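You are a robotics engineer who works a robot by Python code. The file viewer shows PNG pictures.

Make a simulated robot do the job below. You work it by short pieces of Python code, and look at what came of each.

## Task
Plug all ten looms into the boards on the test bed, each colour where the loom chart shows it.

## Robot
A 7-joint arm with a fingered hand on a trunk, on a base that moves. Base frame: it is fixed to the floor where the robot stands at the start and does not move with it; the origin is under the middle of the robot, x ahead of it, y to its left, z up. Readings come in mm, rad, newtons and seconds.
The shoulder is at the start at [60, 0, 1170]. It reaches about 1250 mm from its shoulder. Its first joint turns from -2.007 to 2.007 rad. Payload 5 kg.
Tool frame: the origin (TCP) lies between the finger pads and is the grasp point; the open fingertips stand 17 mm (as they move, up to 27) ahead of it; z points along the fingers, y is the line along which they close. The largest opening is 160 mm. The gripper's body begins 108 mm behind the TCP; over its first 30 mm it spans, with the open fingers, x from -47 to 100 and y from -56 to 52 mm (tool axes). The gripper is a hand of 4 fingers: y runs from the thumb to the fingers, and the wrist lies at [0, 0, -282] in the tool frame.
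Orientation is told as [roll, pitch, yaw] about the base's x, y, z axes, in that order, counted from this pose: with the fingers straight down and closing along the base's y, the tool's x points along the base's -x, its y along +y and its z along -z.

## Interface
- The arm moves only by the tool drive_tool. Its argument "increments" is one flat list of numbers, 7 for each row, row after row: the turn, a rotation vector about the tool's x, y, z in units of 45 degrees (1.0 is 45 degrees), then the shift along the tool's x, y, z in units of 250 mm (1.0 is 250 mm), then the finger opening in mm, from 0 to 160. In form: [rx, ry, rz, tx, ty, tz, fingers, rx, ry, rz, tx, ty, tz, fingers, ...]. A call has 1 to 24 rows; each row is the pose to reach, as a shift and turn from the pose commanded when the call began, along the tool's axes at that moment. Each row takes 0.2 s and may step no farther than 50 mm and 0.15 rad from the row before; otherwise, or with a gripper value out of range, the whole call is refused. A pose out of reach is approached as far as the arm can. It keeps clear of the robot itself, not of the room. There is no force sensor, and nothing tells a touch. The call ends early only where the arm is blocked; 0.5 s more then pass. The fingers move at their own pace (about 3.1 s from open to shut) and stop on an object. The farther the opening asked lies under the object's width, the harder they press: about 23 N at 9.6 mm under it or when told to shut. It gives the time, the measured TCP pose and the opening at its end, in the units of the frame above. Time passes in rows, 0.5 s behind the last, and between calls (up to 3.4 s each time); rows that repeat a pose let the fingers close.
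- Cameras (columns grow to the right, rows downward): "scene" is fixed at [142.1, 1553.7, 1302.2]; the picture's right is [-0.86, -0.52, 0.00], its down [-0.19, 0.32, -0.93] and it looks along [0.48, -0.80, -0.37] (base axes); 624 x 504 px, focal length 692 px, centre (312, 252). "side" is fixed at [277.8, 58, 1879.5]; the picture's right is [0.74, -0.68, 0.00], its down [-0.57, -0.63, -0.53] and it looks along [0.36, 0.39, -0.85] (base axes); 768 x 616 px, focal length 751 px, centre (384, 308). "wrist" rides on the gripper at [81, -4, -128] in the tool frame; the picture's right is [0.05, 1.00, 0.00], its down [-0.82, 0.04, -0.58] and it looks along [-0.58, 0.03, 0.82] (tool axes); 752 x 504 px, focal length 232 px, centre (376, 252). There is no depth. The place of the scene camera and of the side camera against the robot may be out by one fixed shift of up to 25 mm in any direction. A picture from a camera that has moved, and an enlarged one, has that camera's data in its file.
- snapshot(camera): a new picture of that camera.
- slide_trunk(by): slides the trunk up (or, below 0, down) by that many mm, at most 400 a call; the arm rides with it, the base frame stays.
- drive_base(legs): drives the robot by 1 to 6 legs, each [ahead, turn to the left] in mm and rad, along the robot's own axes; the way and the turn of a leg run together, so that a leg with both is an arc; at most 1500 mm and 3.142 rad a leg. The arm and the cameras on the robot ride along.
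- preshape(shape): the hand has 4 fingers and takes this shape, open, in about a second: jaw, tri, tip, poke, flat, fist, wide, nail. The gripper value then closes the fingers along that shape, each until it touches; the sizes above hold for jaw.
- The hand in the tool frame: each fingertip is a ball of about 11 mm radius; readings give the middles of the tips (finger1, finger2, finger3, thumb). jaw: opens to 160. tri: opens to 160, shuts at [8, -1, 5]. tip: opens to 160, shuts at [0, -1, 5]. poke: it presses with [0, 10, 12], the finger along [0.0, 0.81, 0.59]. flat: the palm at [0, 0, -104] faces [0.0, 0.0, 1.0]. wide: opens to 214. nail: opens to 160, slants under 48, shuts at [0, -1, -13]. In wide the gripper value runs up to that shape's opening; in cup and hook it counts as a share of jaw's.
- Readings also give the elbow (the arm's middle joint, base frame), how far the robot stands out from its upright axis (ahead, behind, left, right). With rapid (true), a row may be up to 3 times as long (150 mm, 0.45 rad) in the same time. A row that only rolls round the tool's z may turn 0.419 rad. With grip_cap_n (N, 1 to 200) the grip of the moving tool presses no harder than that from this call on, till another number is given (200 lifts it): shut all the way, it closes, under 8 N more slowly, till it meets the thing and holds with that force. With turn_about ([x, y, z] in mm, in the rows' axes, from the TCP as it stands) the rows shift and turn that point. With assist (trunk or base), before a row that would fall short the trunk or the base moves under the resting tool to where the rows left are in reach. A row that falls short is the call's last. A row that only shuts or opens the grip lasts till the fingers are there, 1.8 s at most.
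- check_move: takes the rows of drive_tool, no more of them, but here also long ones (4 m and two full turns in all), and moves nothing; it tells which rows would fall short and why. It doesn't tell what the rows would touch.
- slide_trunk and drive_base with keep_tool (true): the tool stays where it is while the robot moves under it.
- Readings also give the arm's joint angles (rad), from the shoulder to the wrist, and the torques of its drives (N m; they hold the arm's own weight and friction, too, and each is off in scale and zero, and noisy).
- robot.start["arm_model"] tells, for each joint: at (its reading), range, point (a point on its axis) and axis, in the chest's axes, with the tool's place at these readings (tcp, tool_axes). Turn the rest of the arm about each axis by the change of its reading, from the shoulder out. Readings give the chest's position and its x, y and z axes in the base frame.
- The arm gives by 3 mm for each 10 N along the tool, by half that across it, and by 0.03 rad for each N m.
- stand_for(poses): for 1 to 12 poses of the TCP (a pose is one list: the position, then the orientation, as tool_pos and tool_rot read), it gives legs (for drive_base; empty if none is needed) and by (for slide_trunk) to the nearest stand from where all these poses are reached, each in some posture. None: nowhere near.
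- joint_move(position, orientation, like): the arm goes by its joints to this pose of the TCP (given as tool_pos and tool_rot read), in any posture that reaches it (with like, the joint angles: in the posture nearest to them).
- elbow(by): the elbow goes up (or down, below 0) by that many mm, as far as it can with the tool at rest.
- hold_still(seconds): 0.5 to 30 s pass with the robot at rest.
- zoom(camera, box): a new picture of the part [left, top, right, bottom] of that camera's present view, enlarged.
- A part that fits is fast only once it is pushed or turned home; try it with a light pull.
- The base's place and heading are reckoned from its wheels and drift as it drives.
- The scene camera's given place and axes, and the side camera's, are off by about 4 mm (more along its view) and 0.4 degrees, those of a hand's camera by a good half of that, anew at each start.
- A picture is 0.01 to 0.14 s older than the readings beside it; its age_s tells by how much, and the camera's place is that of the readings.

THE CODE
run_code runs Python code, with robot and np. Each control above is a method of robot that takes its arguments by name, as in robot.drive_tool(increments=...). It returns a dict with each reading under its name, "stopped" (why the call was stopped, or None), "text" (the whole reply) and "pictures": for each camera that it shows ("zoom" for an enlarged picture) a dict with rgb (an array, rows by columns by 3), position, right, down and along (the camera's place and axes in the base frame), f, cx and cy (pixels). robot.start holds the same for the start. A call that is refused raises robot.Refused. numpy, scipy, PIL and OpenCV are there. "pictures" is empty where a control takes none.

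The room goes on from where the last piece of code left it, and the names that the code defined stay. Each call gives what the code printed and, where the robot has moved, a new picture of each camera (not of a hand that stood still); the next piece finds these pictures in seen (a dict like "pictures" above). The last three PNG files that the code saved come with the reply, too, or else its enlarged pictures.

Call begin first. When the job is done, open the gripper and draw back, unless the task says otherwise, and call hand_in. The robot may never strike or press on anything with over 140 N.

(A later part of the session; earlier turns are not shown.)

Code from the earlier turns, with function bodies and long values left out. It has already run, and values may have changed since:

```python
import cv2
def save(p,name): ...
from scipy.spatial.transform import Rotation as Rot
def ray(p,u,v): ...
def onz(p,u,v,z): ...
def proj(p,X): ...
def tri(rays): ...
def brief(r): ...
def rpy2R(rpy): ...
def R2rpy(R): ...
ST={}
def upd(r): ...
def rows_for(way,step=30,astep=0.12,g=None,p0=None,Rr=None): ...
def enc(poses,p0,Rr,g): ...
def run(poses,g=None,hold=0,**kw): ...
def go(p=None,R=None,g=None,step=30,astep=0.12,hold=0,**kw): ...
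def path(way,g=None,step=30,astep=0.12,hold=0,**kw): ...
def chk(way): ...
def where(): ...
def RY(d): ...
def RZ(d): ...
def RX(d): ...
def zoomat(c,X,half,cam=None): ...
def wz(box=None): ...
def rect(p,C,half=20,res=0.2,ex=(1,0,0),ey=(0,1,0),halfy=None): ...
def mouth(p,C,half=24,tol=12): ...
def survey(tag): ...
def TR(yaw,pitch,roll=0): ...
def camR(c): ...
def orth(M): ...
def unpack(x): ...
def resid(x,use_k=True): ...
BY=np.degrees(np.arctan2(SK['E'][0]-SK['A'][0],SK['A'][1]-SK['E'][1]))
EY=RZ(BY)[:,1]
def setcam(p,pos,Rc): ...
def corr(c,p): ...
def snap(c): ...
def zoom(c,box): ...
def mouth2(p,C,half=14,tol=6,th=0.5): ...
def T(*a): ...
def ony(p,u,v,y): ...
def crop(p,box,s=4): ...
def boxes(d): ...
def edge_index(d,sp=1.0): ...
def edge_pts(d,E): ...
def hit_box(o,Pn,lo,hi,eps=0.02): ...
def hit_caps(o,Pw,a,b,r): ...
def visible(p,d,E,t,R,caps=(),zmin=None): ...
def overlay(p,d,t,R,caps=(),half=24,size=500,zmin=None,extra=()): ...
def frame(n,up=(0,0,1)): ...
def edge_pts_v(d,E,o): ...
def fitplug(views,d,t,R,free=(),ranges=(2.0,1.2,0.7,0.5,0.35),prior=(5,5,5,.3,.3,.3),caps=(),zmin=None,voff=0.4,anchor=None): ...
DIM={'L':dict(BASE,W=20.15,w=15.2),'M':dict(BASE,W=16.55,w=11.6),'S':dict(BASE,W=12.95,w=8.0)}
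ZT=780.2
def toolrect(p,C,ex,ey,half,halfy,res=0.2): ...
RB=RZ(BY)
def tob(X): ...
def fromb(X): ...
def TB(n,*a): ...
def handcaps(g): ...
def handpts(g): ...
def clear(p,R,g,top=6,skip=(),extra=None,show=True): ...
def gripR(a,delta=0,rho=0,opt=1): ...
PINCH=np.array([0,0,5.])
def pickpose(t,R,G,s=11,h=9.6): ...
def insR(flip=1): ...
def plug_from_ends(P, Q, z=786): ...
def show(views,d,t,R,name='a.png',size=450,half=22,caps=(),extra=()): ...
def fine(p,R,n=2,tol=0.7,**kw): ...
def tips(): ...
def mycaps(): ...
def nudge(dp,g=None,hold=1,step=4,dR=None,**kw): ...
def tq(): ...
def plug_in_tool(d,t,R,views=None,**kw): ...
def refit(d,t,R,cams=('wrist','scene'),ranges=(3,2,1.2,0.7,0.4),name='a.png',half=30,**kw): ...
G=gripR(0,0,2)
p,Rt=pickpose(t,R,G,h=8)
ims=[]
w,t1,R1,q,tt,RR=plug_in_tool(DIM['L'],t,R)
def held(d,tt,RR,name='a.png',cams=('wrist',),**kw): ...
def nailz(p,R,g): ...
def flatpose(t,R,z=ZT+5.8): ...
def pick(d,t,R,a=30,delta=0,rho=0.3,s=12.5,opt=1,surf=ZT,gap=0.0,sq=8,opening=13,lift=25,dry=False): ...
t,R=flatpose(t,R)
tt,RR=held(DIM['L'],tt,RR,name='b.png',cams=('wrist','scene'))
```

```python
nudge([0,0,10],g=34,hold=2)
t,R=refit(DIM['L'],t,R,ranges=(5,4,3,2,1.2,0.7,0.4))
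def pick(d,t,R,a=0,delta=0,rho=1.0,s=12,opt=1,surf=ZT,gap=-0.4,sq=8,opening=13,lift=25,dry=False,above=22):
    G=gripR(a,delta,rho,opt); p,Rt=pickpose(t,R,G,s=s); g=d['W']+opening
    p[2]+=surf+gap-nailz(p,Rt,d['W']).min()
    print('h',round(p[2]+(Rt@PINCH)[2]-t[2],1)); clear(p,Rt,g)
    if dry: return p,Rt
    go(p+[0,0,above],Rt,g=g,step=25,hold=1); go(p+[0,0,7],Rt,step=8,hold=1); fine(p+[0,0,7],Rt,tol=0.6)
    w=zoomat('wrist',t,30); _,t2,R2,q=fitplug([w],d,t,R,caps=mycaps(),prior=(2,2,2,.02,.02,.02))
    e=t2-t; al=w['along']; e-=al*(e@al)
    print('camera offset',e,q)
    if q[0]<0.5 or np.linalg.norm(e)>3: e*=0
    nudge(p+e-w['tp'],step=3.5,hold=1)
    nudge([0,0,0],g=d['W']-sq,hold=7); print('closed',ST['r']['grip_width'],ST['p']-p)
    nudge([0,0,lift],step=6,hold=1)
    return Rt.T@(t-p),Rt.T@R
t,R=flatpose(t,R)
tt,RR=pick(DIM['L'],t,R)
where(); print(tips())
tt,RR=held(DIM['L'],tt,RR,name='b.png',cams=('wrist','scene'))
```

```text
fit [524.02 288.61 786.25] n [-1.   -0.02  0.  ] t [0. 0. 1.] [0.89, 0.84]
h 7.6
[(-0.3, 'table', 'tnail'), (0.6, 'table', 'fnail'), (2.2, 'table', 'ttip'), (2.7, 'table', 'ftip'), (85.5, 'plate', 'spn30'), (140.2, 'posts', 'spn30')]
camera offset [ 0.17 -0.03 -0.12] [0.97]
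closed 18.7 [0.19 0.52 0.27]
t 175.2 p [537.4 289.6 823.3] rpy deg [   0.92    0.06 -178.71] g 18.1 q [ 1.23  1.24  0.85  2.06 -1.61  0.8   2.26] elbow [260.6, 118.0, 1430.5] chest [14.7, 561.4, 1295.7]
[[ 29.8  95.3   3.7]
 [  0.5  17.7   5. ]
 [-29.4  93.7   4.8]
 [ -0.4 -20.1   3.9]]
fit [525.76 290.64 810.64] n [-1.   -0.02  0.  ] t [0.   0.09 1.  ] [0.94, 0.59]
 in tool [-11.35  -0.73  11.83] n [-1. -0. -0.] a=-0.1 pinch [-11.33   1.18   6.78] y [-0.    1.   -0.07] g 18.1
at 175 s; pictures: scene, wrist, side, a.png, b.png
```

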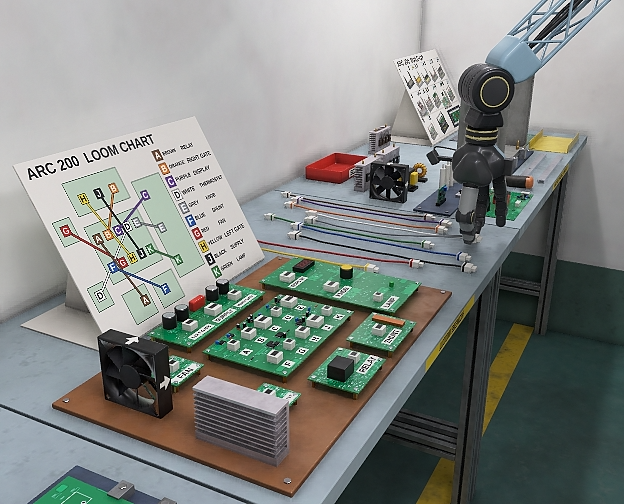

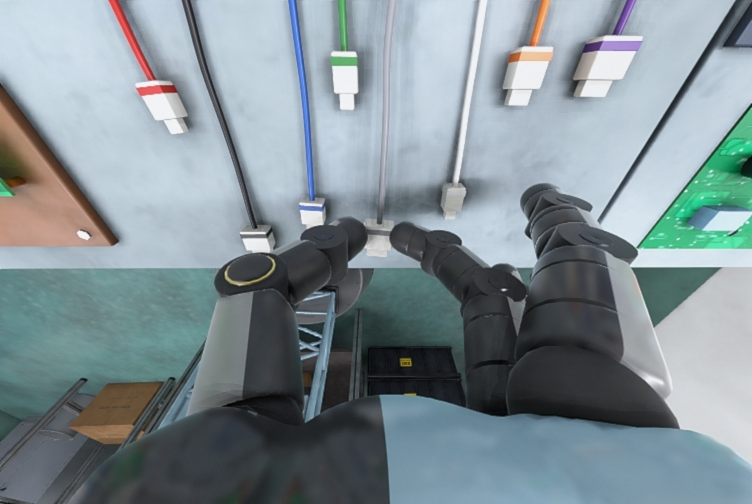

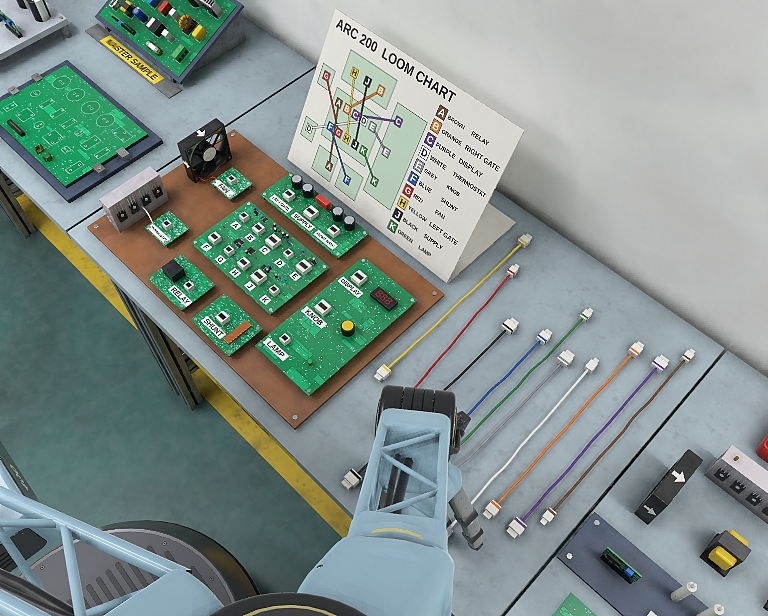

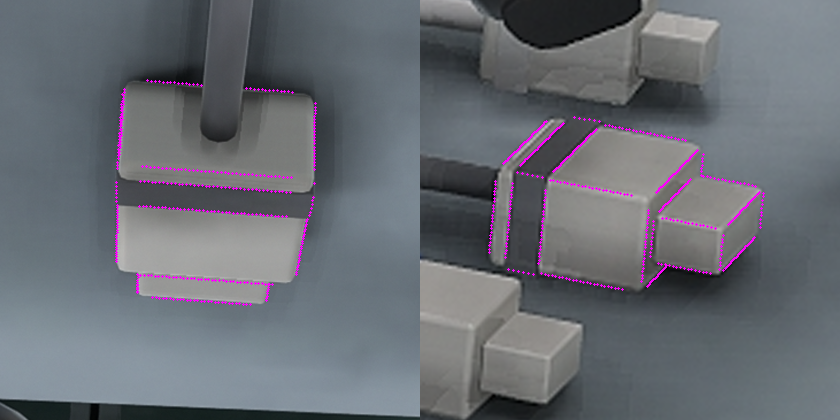

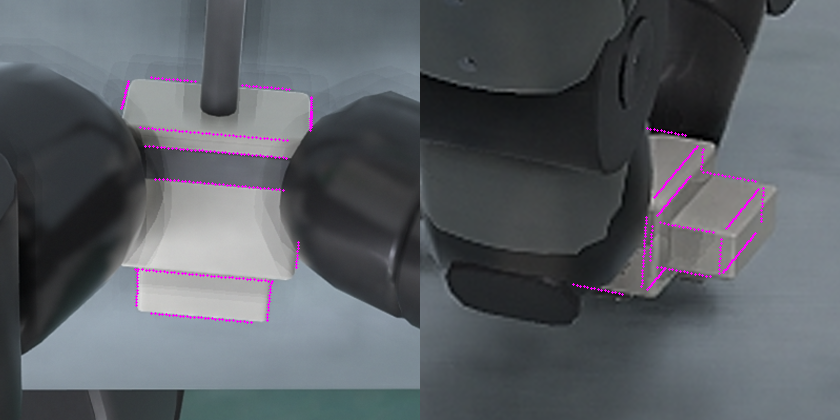

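```python
AM=robot.start['arm_model']
def fk(q,r=None):
    r=r or ST['r']; CA=np.array(r['chest axes']).T; CP=np.array(r['chest position'])
    Rr=np.eye(3); tr=np.zeros(3); ax=[];pt=[]
    for i in range(7):
        a=np.array(AM['axis'][i]);a/=np.linalg.norm(a); p_=np.array(AM['point'][i])
        ax.append(CA@Rr@a); pt.append(CP+CA@(Rr@p_+tr))
        Ri=Rot.from_rotvec(a*(q[i]-AM['at'][i])).as_matrix(); tr=tr+Rr@(p_-Ri@p_); Rr=Rr@Ri
    return CP+CA@(Rr@np.array(AM['tcp'])+tr),CA@Rr@np.array(AM['tool_axes']).T,np.array(ax),np.array(pt)
def force(t0,X=None):
    """outer force on the hand, from the change of the torques"""
    p_,R_,ax,pt=fk(ST['q']); X=p_ if X is None else X
    J=np.cross(ax,(X-pt)/1000); W=1/np.array([.5,1.0,.6,.5,.15,.15,.1])
    return -np.linalg.lstsq(J*W[:,None],(tq()-t0)*W,rcond=None)[0]
print(fk(ST['q'])[0],ST['p'])
SPARE={'in':False}
_hc=handcaps
def handcaps(g):
    C=_hc(g); A=np.array
    if SPARE['in']:
        for sx in (-30,30):
            C['sp%d'%sx]=(A([sx,95,4.6]),A([sx,78,-50]),10.3); C['spp%d'%sx]=(A([sx,78,-50]),A([sx,42,-105]),13); C['spn%d'%sx]=(A([sx-5.3,103,16]),A([sx+5.3,103,16]),1.)
    return C
SPARE['in']=True
def nose_corners(d,tt,RR):
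    return np.array([tt+RR@[d['l'],sw*d['w']/2,st*d['t']/2] for sw in(-1,1) for st in(-1,1)])
d=DIM['L']
def handR(hd,b,roll):
    """hd: heading of the nose when the hand is upright; b: tilt that takes the nose down; roll lifts the fingers' side"""
    return RZ(hd)@RX(roll)@RY(b)@gripR(0)
hd=183; Rt=handR(hd,62,12); NC=nose_corners(d,tt,RR)@Rt.T; low=NC[NC[:,2].argmin()]; print(low,Rt@PINCH)
C0=np.array([570,287,ZT]); p=C0-low; clear(p,Rt,18)
print(chk([(p+[0,0,40],Rt),(p,Rt)]))
nudge([20,0,30]); go(p+[0,0,30],Rt,hold=1); go(p+[0,0,5],Rt,step=8,hold=1); fine(p+[0,0,5],Rt); where()
tt,RR=held(d,tt,RR,cams=('wrist','scene'))
nudge([0,0,-2]); t0=tq()
for i in range(4):
    nudge([0,0,-1.5]); print(ST['p']-p,force(t0))
tt,RR=held(d,tt,RR,cams=('wrist','scene'),name='b.png')
```

```text
[537.81 290.42 822.52] [537.4 289.6 823.3]
[  4.11   3.16 -25.37] [ 4.43 -0.26 -2.3 ]
[(5.9, 'table', 'tnail'), (6.8, 'table', 'sp-30'), (7.6, 'table', 'ttip'), (7.9, 'table', 'spn-30'), (98.5, 'plate', 'spn-30'), (151.2, 'bed', 'tprox')]
every row is in reach
fingertips at the last pose, as now bent (base frame): [[589.0, 197.0, 849.0], [571.0, 267.0, 806.0], [560.0, 186.0, 797.0], [567.0, 303.0, 799.0]]
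t 185.5 p [566.4 285.7 809.7] rpy deg [  23.66   60.05 -155.79] g 11.6 q [ 0.55  1.34 -0.22  2.22 -0.6  -1.56  1.3 ] elbow [489.5, 291.6, 1367.1] chest [13.1, 562.1, 1294.0]
fit [576.48 284.16 795.19] n [ 0.12 -0.12 -0.99] t [-0.99 -0.04 -0.12] [0.36, 0.3]
 in tool [-8.29 -1.5  16.16] n [-0.82 -0.08  0.56] a=34.3 pinch [-13.22   0.64   4.51] y [-0.08  1.   -0.04] g 11.6
[-0.29  1.56  1.53] [ 0.72 -0.18 -0.16]
[0.51 0.06 0.73] [ 1.67 -0.3  -0.85]
[ 0.91  1.76 -1.47] [ 2.38  0.73 -0.89]
[ 1.11  0.46 -2.47] [0.01 0.08 0.75]
fit [582.05 283.95 788.54] n [ 0.51 -0.1  -0.86] t [-0.86 -0.07 -0.5 ] [0.41, 0.4]
 in tool [-5.85 -1.2  20.81] n [-0.53 -0.05  0.85] a=57.7 pinch [-16.53   0.71   3.42] y [-0.05  1.   -0.08] g 11.6
at 189 s; pictures: scene, wrist, side, a.png, b.png
```

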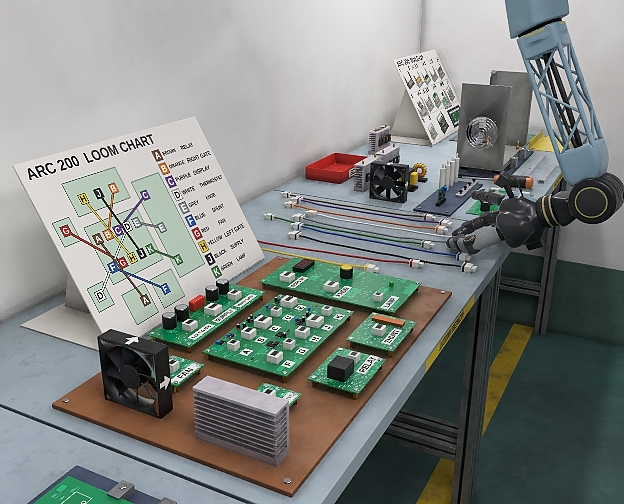

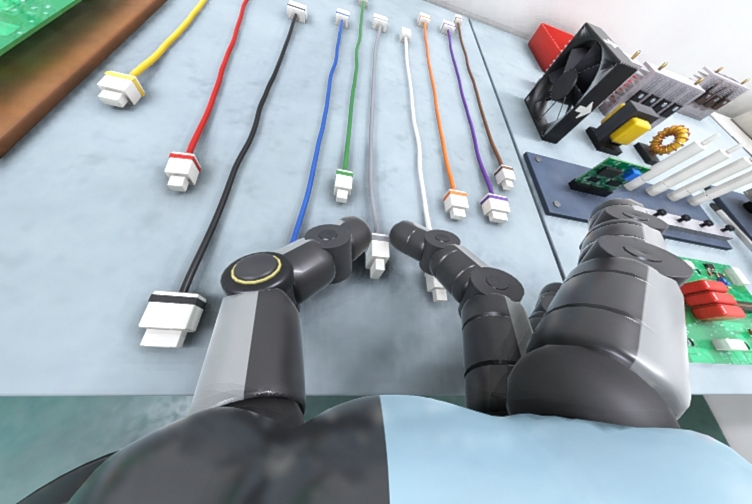

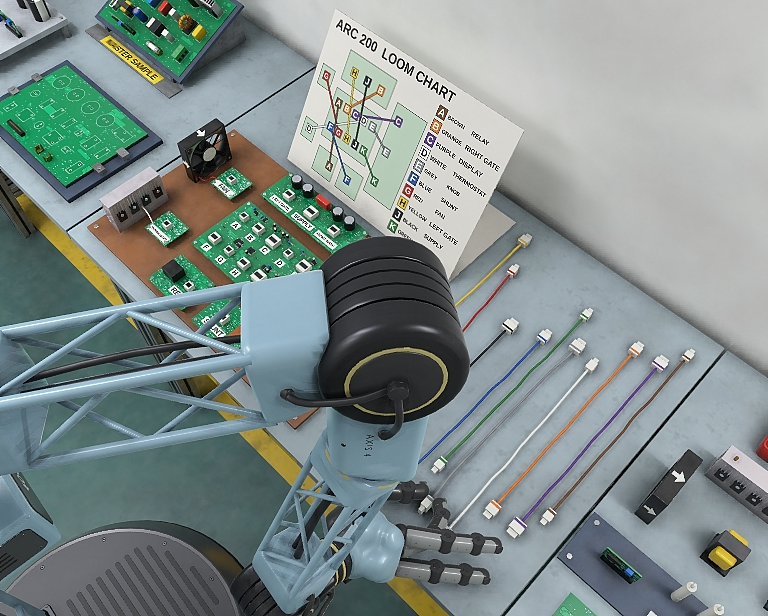

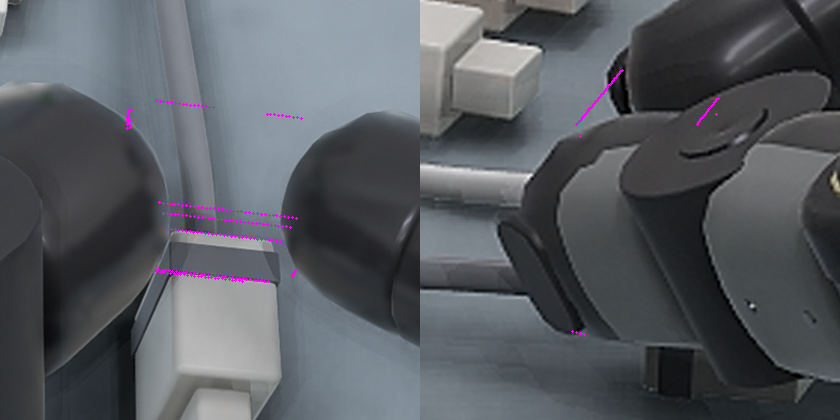

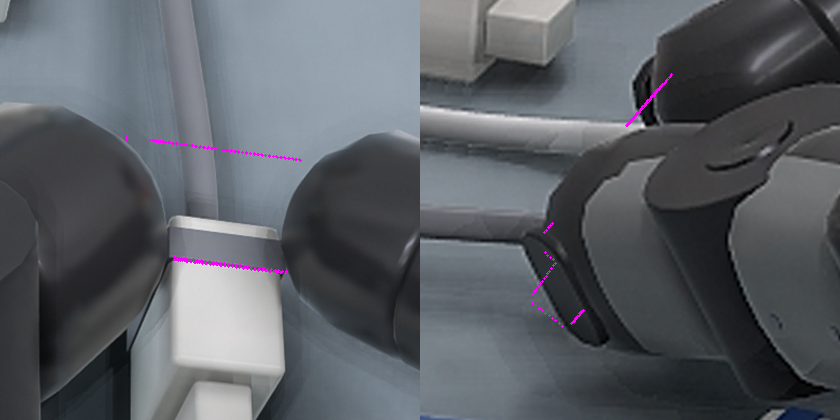

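```python
nudge([0,0,0],g=30,hold=2); nudge([0,0,40],step=10)
go(ST['p']+[-10,0,10],handR(183,0,0),hold=2); where()
w=snap('wrist'); save(zoomat('wrist',np.array([555,287,790]),60),'a.png'); cs=zoomat('scene',np.array([555,287,790]),60); save(cs,'b.png')
```

```text
t 194.1 p [557.3 285.  852.4] rpy deg [   0.29    0.29 -177.04] g 29.6 q [ 0.8   0.93  0.34  2.04 -0.97  0.33  1.86] elbow [375.7, 264.3, 1562.4] chest [14.4, 561.2, 1295.3]
at 194 s; pictures: scene, wrist, side, a.png, b.png
```

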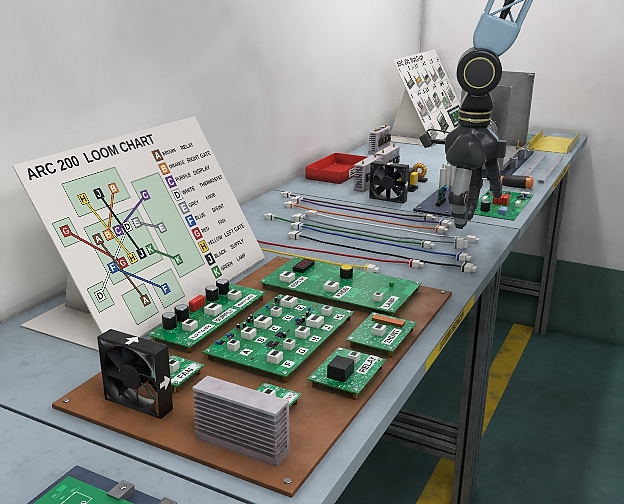

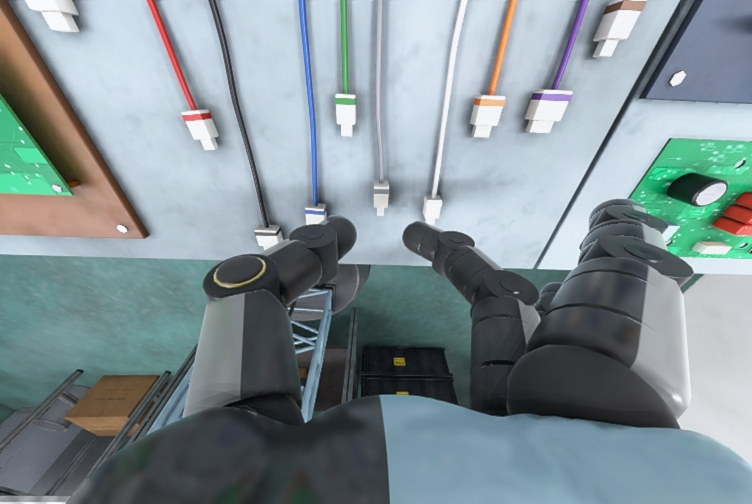

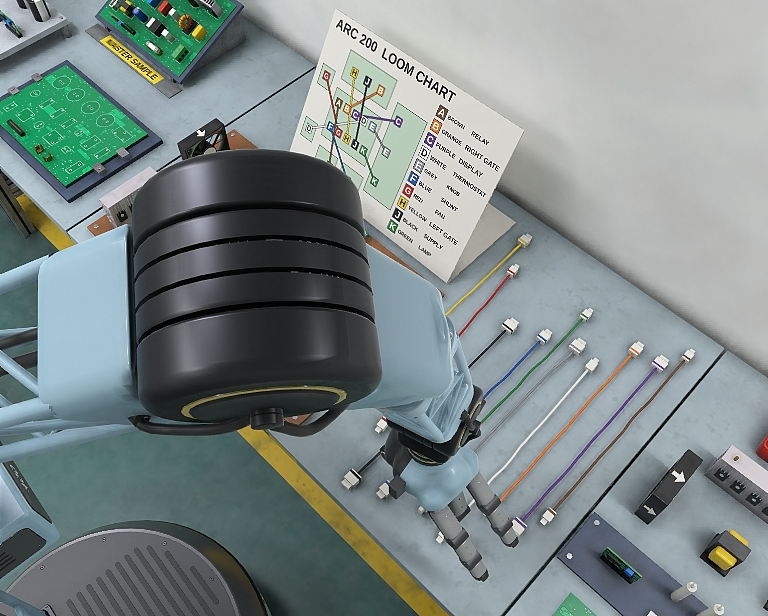

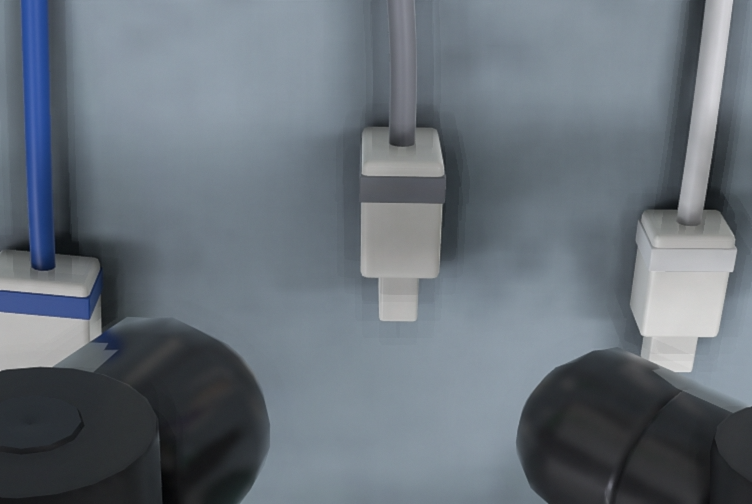

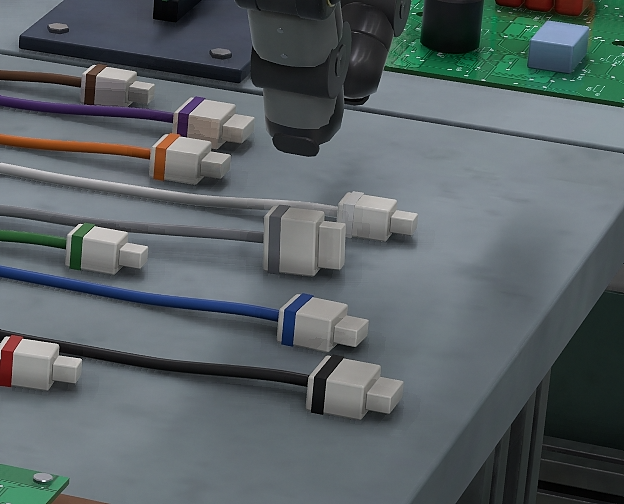

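```python
def swap(d): return dict(d,W=d['T'],T=d['W'],w=d['t'],t=d['w'])
d=swap(DIM['L']); t=onz(cs,320,240,ZT+10); t=tri([ray(cs,322,240),ray(snap('wrist'),381,202)])[0]; print(t)
t,R=refit(d,t,frame((-1,-0.04,0)),ranges=(5,4,3,2,1.2,0.7,0.4))
def pick(d,t,R,a=0,delta=0,rho=1.0,s=12,opt=1,surf=ZT,gap=-0.4,sq=9.6,opening=13,lift=25,dry=False,above=22,h=None,nwait=4):
    SPARE['in']=False
    G=gripR(a,delta,rho,opt); p,Rt=pickpose(t,R,G,s=s,h=h or 0); g=d['W']+opening
    if h is None: p[2]+=surf+gap-nailz(p,Rt,d['W']).min()
    print('h',round((R.T@(p+Rt@PINCH-t))[2],1)); clear(p,Rt,g)
    if dry: return p,Rt
    go(p+[0,0,above],Rt,g=g,step=25,hold=1); go(p+[0,0,7],Rt,step=8,hold=1); fine(p+[0,0,7],Rt,tol=0.6)
    w=zoomat('wrist',t,30); _,t2,R2,q=fitplug([w],d,t,R,caps=mycaps(),prior=(2,2,2,.02,.02,.02))
    e=t2-t; al=w['along']; e-=al*(e@al)
    print('camera offset',e,q)
    if q[0]<0.5 or np.linalg.norm(e)>3: e*=0
    nudge(p+e-w['tp'],step=3.5,hold=1)
    nudge([0,0,0],g=d['W']+3,hold=0); t_=ST['r']['time']
    P0,R0_=ST['p'],ST['R']; ST['g']=max(d['W']-sq,0)
    run([(P0+R[:,0]*0.15*(i%2*2-1),R0_) for i in range(nwait)]+[(P0+[0,0,z],R0_) for z in (2,6,12,19,lift)],hold=0)
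    print('closed',ST['r']['grip_width'],'in',round(ST['r']['time']-t_,1),'s',tips()[0]); SPARE['in']=True
    return Rt.T@(t-p),Rt.T@R
t,R=flatpose(t,R,ZT+10.1)
tt,RR=pick(d,t,R,a=30,rho=2,gap=-0.2)
tt,RR=held(d,tt,RR,name='b.png')
for i in range(2):
    upd(robot.hold_still(seconds=4)); tt,RR=held(d,tt,RR,name='c.png'); print(tips())
```

```text
[555.8  282.45 791.71]
fit [554.9  282.93 791.14] n [-1.   -0.07  0.06] t [ 0.06 -0.02  1.  ] [0.67, 0.83]
h 5.8
[(0.1, 'table', 'tnail'), (2.3, 'table', 'fnail'), (50.1, 'plate', 'spn30'), (116.3, 'posts', 'spn30'), (156.6, 'bed', 'tprox'), (176.9, 'dispb', 'tprox')]
camera offset [-0.24  0.44  0.4 ] [0.88]
closed 7.5 in 2.9 s [29.8 99.6  2.3]
fit [554.19 283.07 814.91] n [-1.   -0.06  0.03] t [ 0.03 -0.01  1.  ] [0.88]
 in tool [-7.2  -0.2  16.22] n [-0.88 -0.01  0.47] a=28.0 pinch [-11.62  -0.25   6.53] y [-0.01  1.    0.05] g 7.5
fit [554.5  282.99 814.79] n [-1.   -0.06  0.04] t [ 0.04 -0.01  1.  ] [0.77]
 in tool [-7.09 -0.21 16.05] n [-0.88 -0.01  0.47] a=28.0 pinch [-11.44  -0.23   6.44] y [-0.01  1.    0.05] g 7.5
[[ 29.8  99.6   2.3]
 [ -0.6  13.2   5.7]
 [-29.   94.1   4.2]
 [ -0.3 -16.5   3.9]]
fit [553.83 282.91 814.48] n [-1.   -0.06  0.04] t [ 0.04 -0.01  1.  ] [0.78]
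 in tool [-7.52 -0.19 16.66] n [-0.88 -0.01  0.47] a=27.8 pinch [-12.09  -0.28   6.79] y [-0.01  1.    0.05] g 7.5
[[ 29.8  99.6   2.3]
 [ -0.6  13.2   5.7]
 [-29.   94.1   4.2]
 [ -0.3 -16.5   3.9]]
at 210 s; pictures: scene, wrist, side, a.png, b.png, c.png
```

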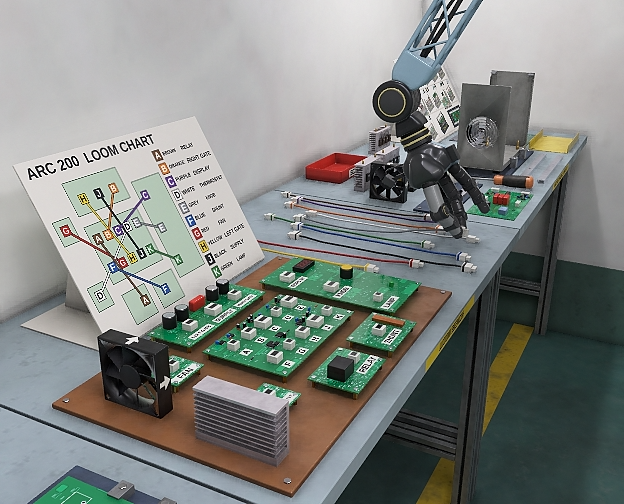

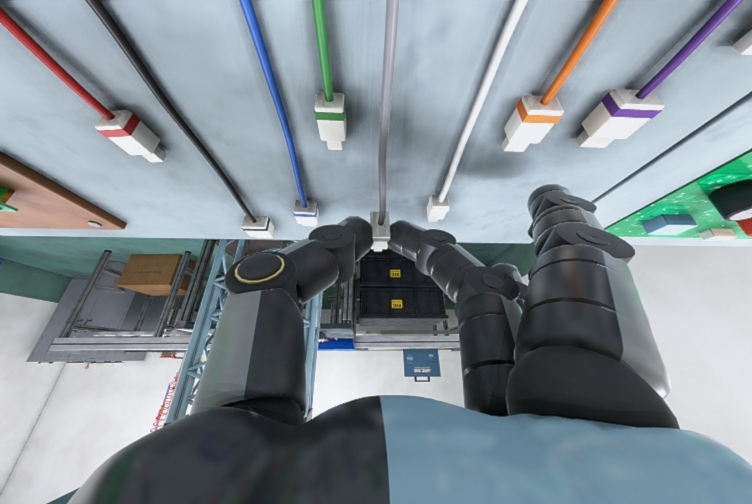

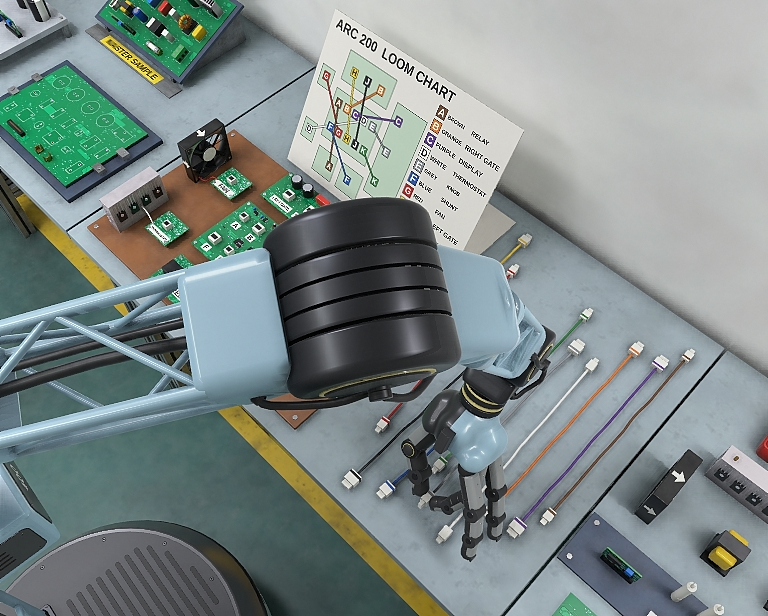

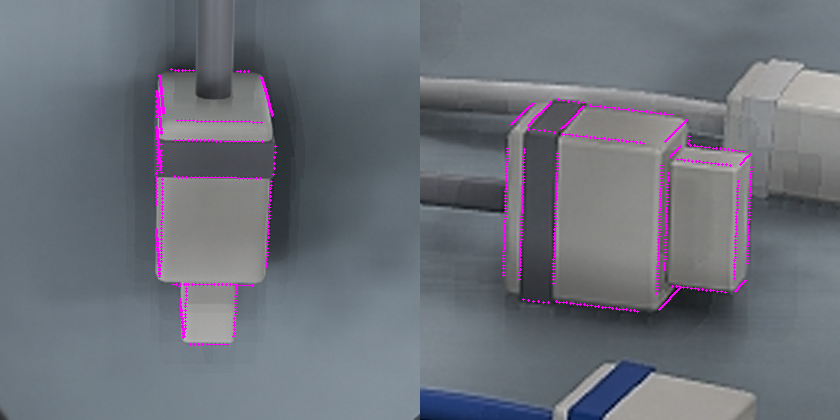

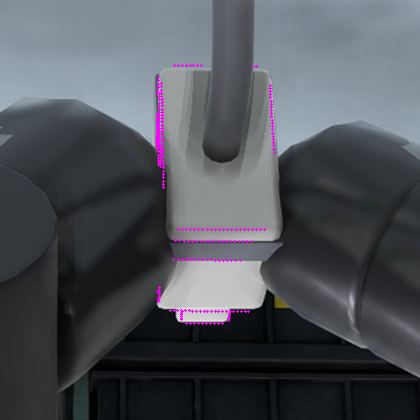

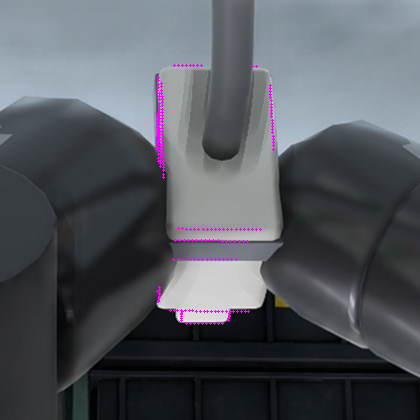

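```python
Rt=handR(183,35,7); NC=nose_corners(d,tt,RR)@Rt.T; low=NC[NC[:,2].argmin()]; print(low,Rt@PINCH)
C0=np.array([575,287,ZT]); p=C0-low; clear(p,Rt,8)
go(p+[0,0,25],Rt,hold=1); go(p+[0,0,5],Rt,step=8,hold=1); fine(p+[0,0,5],Rt); where()
tt,RR=held(d,tt,RR,cams=('wrist','scene'))
nudge([0,0,-2]); t0=tq()
for i in range(5):
    nudge([0,0,-1.5]); print(ST['p']-p,force(t0))
    if i>1: tt,RR=held(d,tt,RR,name='b.png',ranges=(2,1.2,0.7,0.4))
```

```text
[  6.37   0.26 -28.7 ] [ 2.89 -0.35 -4.07]
[(7.1, 'table', 'spn-30'), (7.7, 'table', 'tnail'), (9.2, 'table', 'sp-30'), (92.7, 'plate', 'spn30'), (152.9, 'posts', 'spn30'), (155.2, 'posts', 'sp30')]
t 216.1 p [568.  288.3 812.5] rpy deg [   8.65   34.84 -172.46] g 7.6 q [ 0.17  1.16 -0.46  2.26 -0.58 -1.01  1.75] elbow [532.6, 454.1, 1460.9] chest [14.0, 562.4, 1293.2]
fit [570.83 286.44 796.17] n [-0.46 -0.1  -0.88] t [-0.88 -0.04  0.47] [0.8, 0.94]
 in tool [-7.11 -0.48 15.84] n [-0.89 -0.03  0.46] a=27.1 pinch [-11.28  -0.17   6.4 ] y [-0.03  1.    0.06] g 7.6
[-0.83  1.26  0.7 ] [ 0.09 -0.1  -0.02]
[-1.43  1.96  0.7 ] [-0.39  0.39  0.57]
[ 0.17  1.56 -2.9 ] [-0.73  0.11  1.52]
fit [571.94 286.18 790.02] n [-0.46 -0.11 -0.88] t [-0.89 -0.04  0.46] [0.82]
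 in tool [-6.91 -0.47 15.66] n [-0.89 -0.03  0.46] a=27.5 pinch [-11.05  -0.14   6.27] y [-0.03  1.    0.05] g 7.6
[ 0.57  0.36 -2.  ] [ 0.19 -0.37  3.63]
fit [571.83 285.72 790.38] n [-0.44 -0.1  -0.89] t [-0.89 -0.04  0.45] [0.84]
 in tool [-6.74 -0.26 15.32] n [-0.88 -0.03  0.47] a=28.3 pinch [-10.83  -0.43   5.86] y [-0.03  1.    0.06] g 8.2
[ 0.57  0.36 -2.3 ] [-0.11 -0.34  5.06]
fit [571.81 285.43 790.48] n [-0.44 -0.11 -0.89] t [-0.89 -0.06  0.44] [0.83]
 in tool [-6.59  0.07 14.99] n [-0.88 -0.02  0.48] a=28.6 pinch [-10.56  -0.69   5.57] y [-0.02  1.    0.07] g 8.2
at 220 s; pictures: scene, wrist, side, a.png, b.png
```

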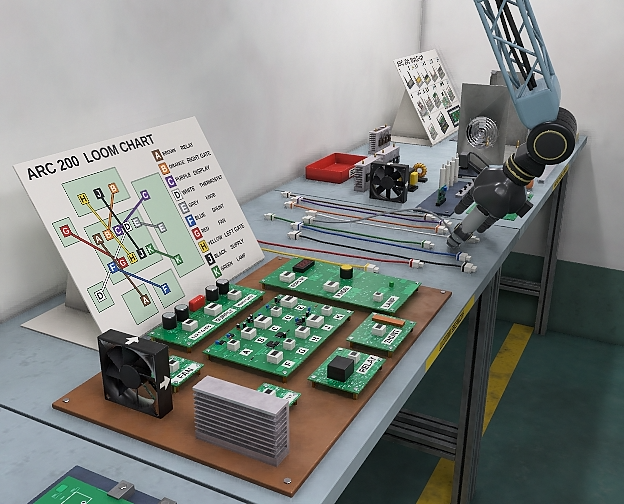

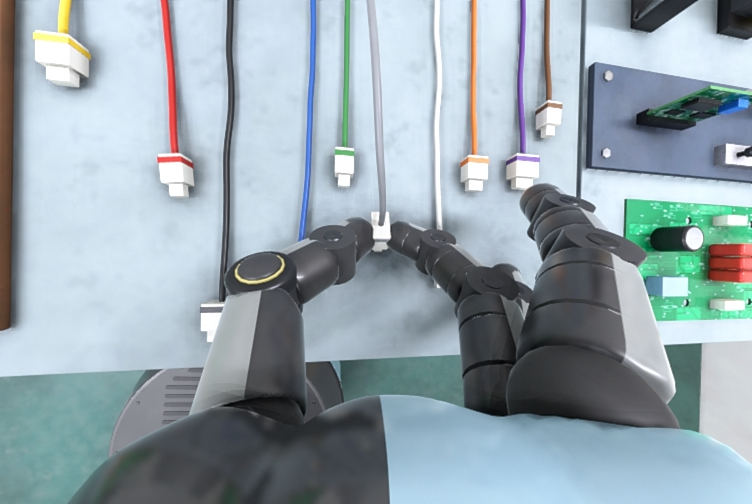

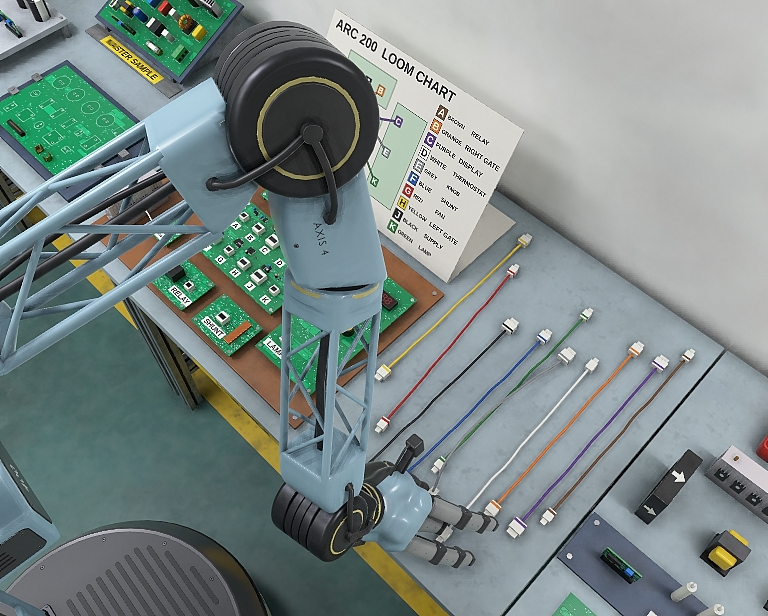

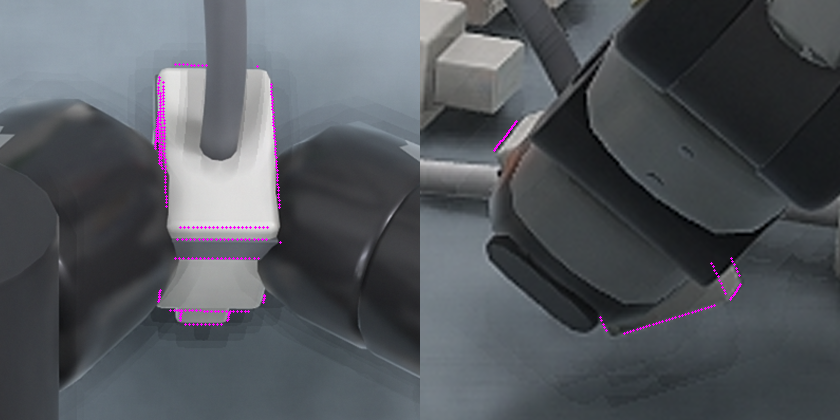

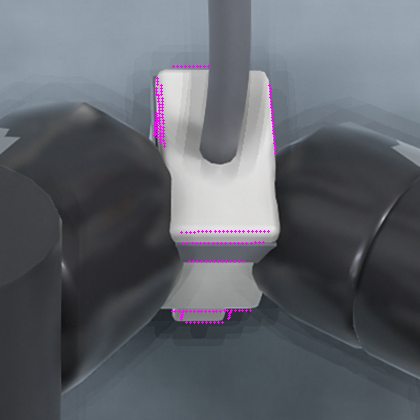

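```python
fw=RZ(183)[:,0]
for i in range(3):
    nudge(fw*3.5+[0,0,-0.6]); print(ST['p']-p,force(t0))
    tt,RR=held(d,tt,RR,name='b.png',ranges=(3,2,1.2,0.7,0.4))
```

```text
[-3.33  0.46 -3.6 ] [ 2.39 -0.21  6.64]
fit [569.79 285.12 793.1 ] n [-0.36 -0.15 -0.92] t [-0.93 -0.05  0.37] [0.81]
 in tool [-3.95  0.45 12.87] n [-0.84  0.02  0.55] a=33.2 pinch [-7.62 -0.58  4.4 ] y [0.02 1.   0.06] g 8.3
[-6.33  0.56 -3.6 ] [2.22 0.09 8.5 ]
fit [566.7  284.56 792.9 ] n [-0.35 -0.15 -0.93] t [-0.93 -0.06  0.36] [0.81]
 in tool [-3.81  0.52 12.96] n [-0.83  0.02  0.56] a=33.8 pinch [-7.61 -0.63  4.45] y [0.02 1.   0.06] g 8.3
[-8.43 -0.24 -2.2 ] [ 3.02 -0.19  6.93]
fit [563.74 284.71 791.92] n [-0.33 -0.14 -0.93] t [-0.94 -0.07  0.34] [0.7]
 in tool [-4.46  0.53 14.15] n [-0.82  0.01  0.57] a=34.6 pinch [-8.87 -0.79  4.96] y [0.01 1.   0.07] g 8.3
at 222 s; pictures: scene, wrist, side, b.png
```

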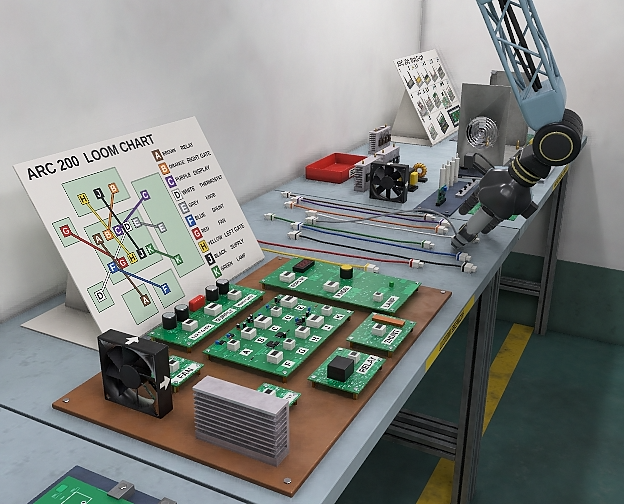

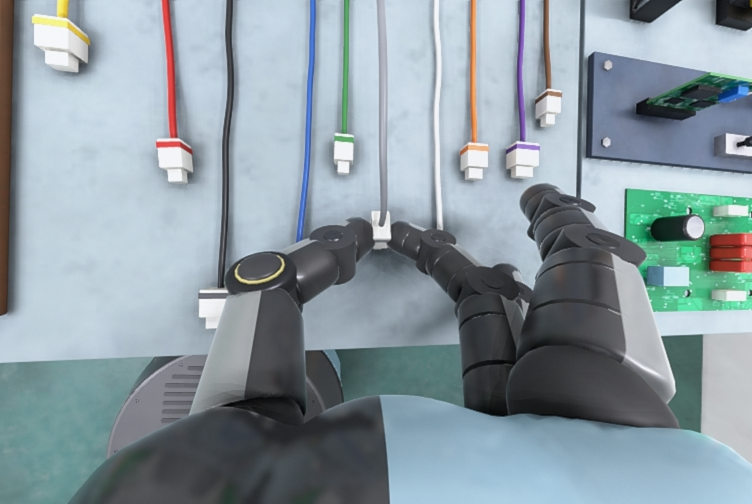

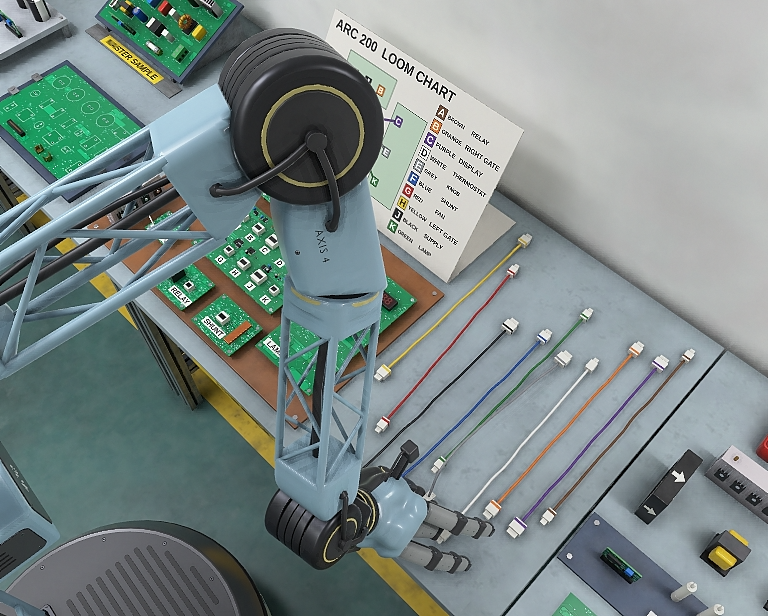

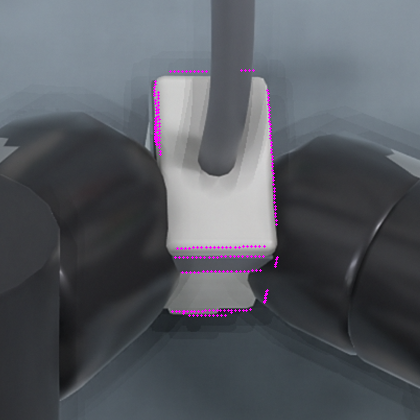

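```python
nudge([0,0,30],step=10,hold=1)
go(ST['p']+[0,0,20],handR(183,0,0),hold=1)
tt,RR=held(d,tt,RR,cams=('wrist','scene'),ranges=(3,2,1.2,0.7,0.4))
hd=270+BY
Rt=handR(hd,35,8); 
way=[((600,400,900),handR(210,10,0)),((655,600,890),handR(hd,20,0)),((658,660,860),Rt)]
print(chk(way)); path(way,step=20,hold=1); where()
tt,RR=held(d,tt,RR,cams=('wrist','scene'),name='b.png')
```

```text
fit [550.98 286.38 836.8 ] n [-0.88 -0.07 -0.48] t [-0.47 -0.07  0.88] [0.71, 0.69]
 in tool [-6.72 -0.22 15.35] n [-0.88  0.02  0.48] a=28.6 pinch [-10.85   0.17   5.88] y [0.02 1.   0.05] g 8.3
every row is in reach
fingertips at the last pose, as now bent (base frame): [[747.0, 692.0, 886.0], [671.0, 664.0, 857.0], [755.0, 643.0, 853.0], [642.0, 661.0, 855.0]]
t 231.9 p [656.4 659.  859.3] rpy deg [  9.57  34.66 -81.07] g 7.3 q [-0.23  1.05 -0.4   1.97 -1.58 -0.96  1.58] elbow [519.7, 645.4, 1510.3] chest [13.9, 561.7, 1294.7]
fit [658.09 662.76 842.14] n [ 0.1  -0.43 -0.9 ] t [ 0.06 -0.9   0.44] [0.79, 0.84]
 in tool [-7.03 -0.76 16.32] n [-0.88 -0.05  0.48] a=28.8 pinch [-11.64  -0.29   6.52] y [-0.05  1.    0.07] g 7.3
at 232 s; pictures: scene, wrist, side, a.png, b.png
```

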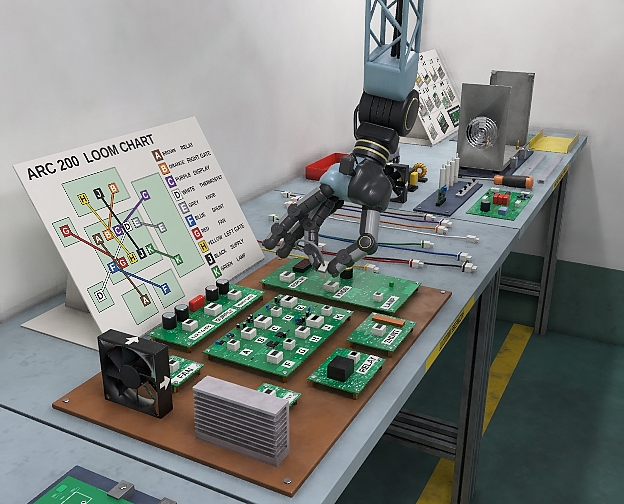

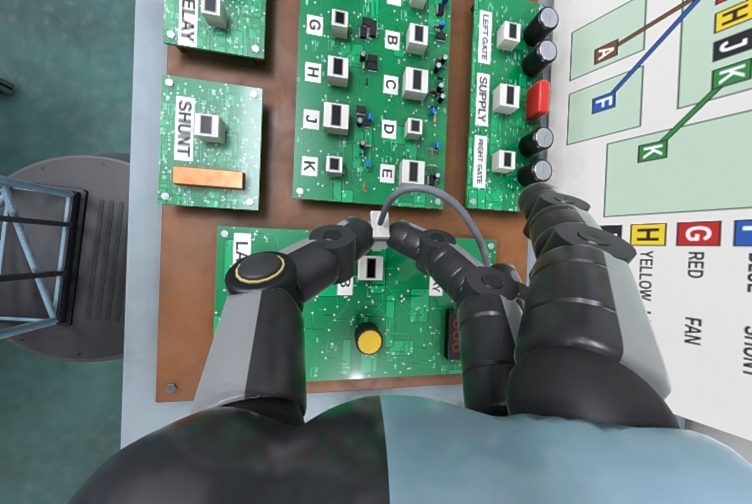

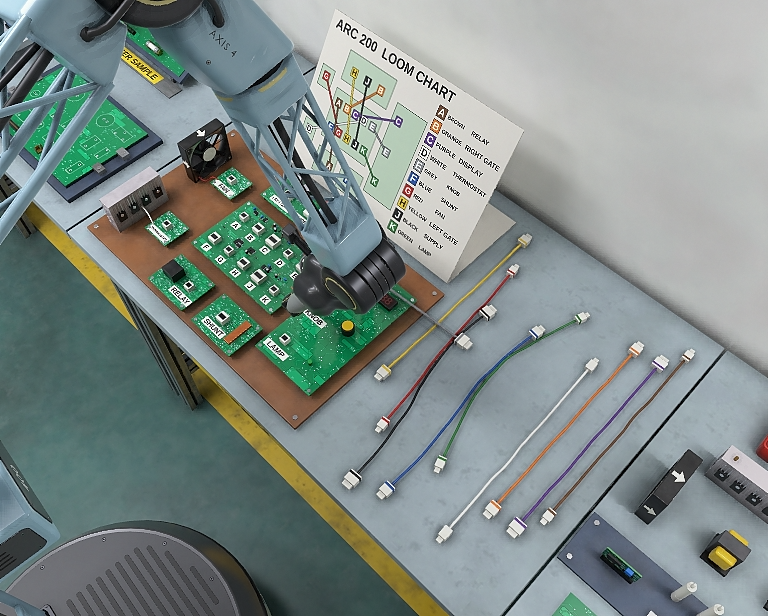

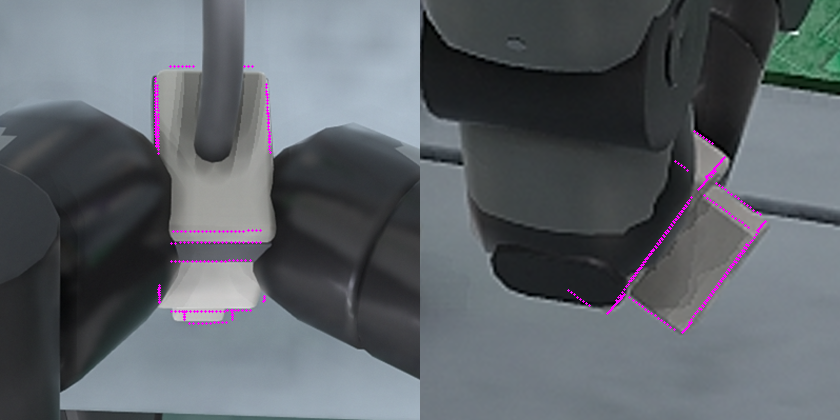

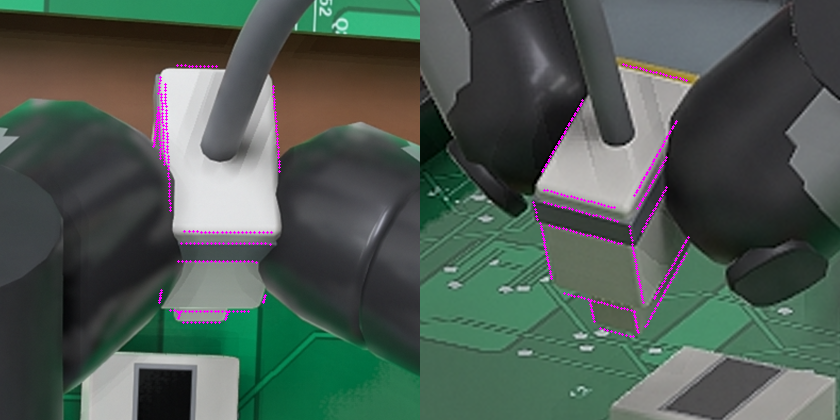

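```python
def bpos(X): return tob(X)
NC=nose_corners(d,tt,RR)@Rt.T; top=NC[[1,3]].mean(0); print(NC)
Cw=fromb([-34,-164.9+11,0]); Cw[2]=810.6
fw=-EY; p=Cw-top-fw*2; clear(p,Rt,8,top=8); print('lowest',p[2]+NC[:,2].min())
go(p+[0,0,8],Rt,step=10,hold=1); fine(p+[0,0,8],Rt); go(p,Rt,step=4,hold=1); fine(p,Rt); t0=tq()
tt,RR=held(d,tt,RR,cams=('wrist','scene'))
for i in range(5):
    nudge(fw*2+[0,0,0.5 if i>0 else 0]); print(tob(ST['p'])-tob(p),force(t0)@RB)
    if i>0: tt,RR=held(d,tt,RR,name='b.png',ranges=(3,2,1.2,0.7,0.4),cams=('wrist','scene'))
```

```text
[[ -0.99   6.71 -28.07]
 [ -0.    -6.89 -21.35]
 [  4.51   7.28 -27.72]
 [  5.51  -6.31 -21.  ]]
[(0.5, 'sDISPLAY', 'sp-30'), (7.2, 'dispb', 'tnail'), (7.2, 'sKNOB', 'ttip'), (8.8, 'dispb', 'spn-30'), (9.8, 'sKNOB', 'ftip'), (22.3, 'bed', 'tnail'), (23.9, 'bed', 'spn-30'), (24.3, 'mainb', 'tnail')]
lowest 803.6992545030726
fit [657.28 660.34 813.32] n [ 0.1  -0.44 -0.89] t [ 0.07 -0.89  0.45] [0.83, 0.79]
 in tool [-7.27 -0.66 16.5 ] n [-0.88 -0.05  0.48] a=28.4 pinch [-11.89  -0.39   6.64] y [-0.05  1.    0.07] g 6.8
[-0.27 -3.2  -0.67] [ 0.11  0.87 -0.74]
[-0.39 -3.5  -0.47] [ 0.63  3.59 -1.32]
fit [657.64 657.88 813.85] n [ 0.1  -0.41 -0.91] t [ 0.08 -0.91  0.42] [0.78, 0.79]
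 in tool [-6.72 -0.39 16.39] n [-0.86 -0.06  0.5 ] a=30.3 pinch [-11.56  -0.77   6.39] y [-0.06  1.    0.08] g 6.8
[-0.42 -3.99 -0.37] [ 0.07  5.06 -0.29]
fit [657.17 658.34 814.24] n [ 0.1  -0.38 -0.92] t [ 0.08 -0.92  0.39] [0.74, 0.83]
 in tool [-6.1  -0.44 16.13] n [-0.85 -0.06  0.53] a=31.8 pinch [-11.07  -0.64   6.2 ] y [-0.06  1.    0.07] g 6.8
[ 0.38 -5.55 -0.07] [ 0.55  7.79 -1.18]
fit [657.57 657.24 814.65] n [ 0.09 -0.32 -0.94] t [ 0.08 -0.94  0.33] [0.53, 0.8]
 in tool [-5.38 -0.67 16.98] n [-0.81 -0.06  0.58] a=35.5 pinch [-11.38  -0.42   6.59] y [-0.06  1.    0.06] g 6.8
[-0.51 -6.9  -0.47] [ 0.99  8.66 -2.56]
fit [657.6  657.17 815.05] n [ 0.09 -0.31 -0.95] t [ 0.08 -0.94  0.32] [0.49, 0.84]
 in tool [-4.45 -0.49 16.91] n [-0.81 -0.06  0.59] a=35.9 pinch [-10.61  -0.55   7.  ] y [-0.06  1.    0.05] g 6.8
at 239 s; pictures: scene, wrist, side, a.png, b.png
```

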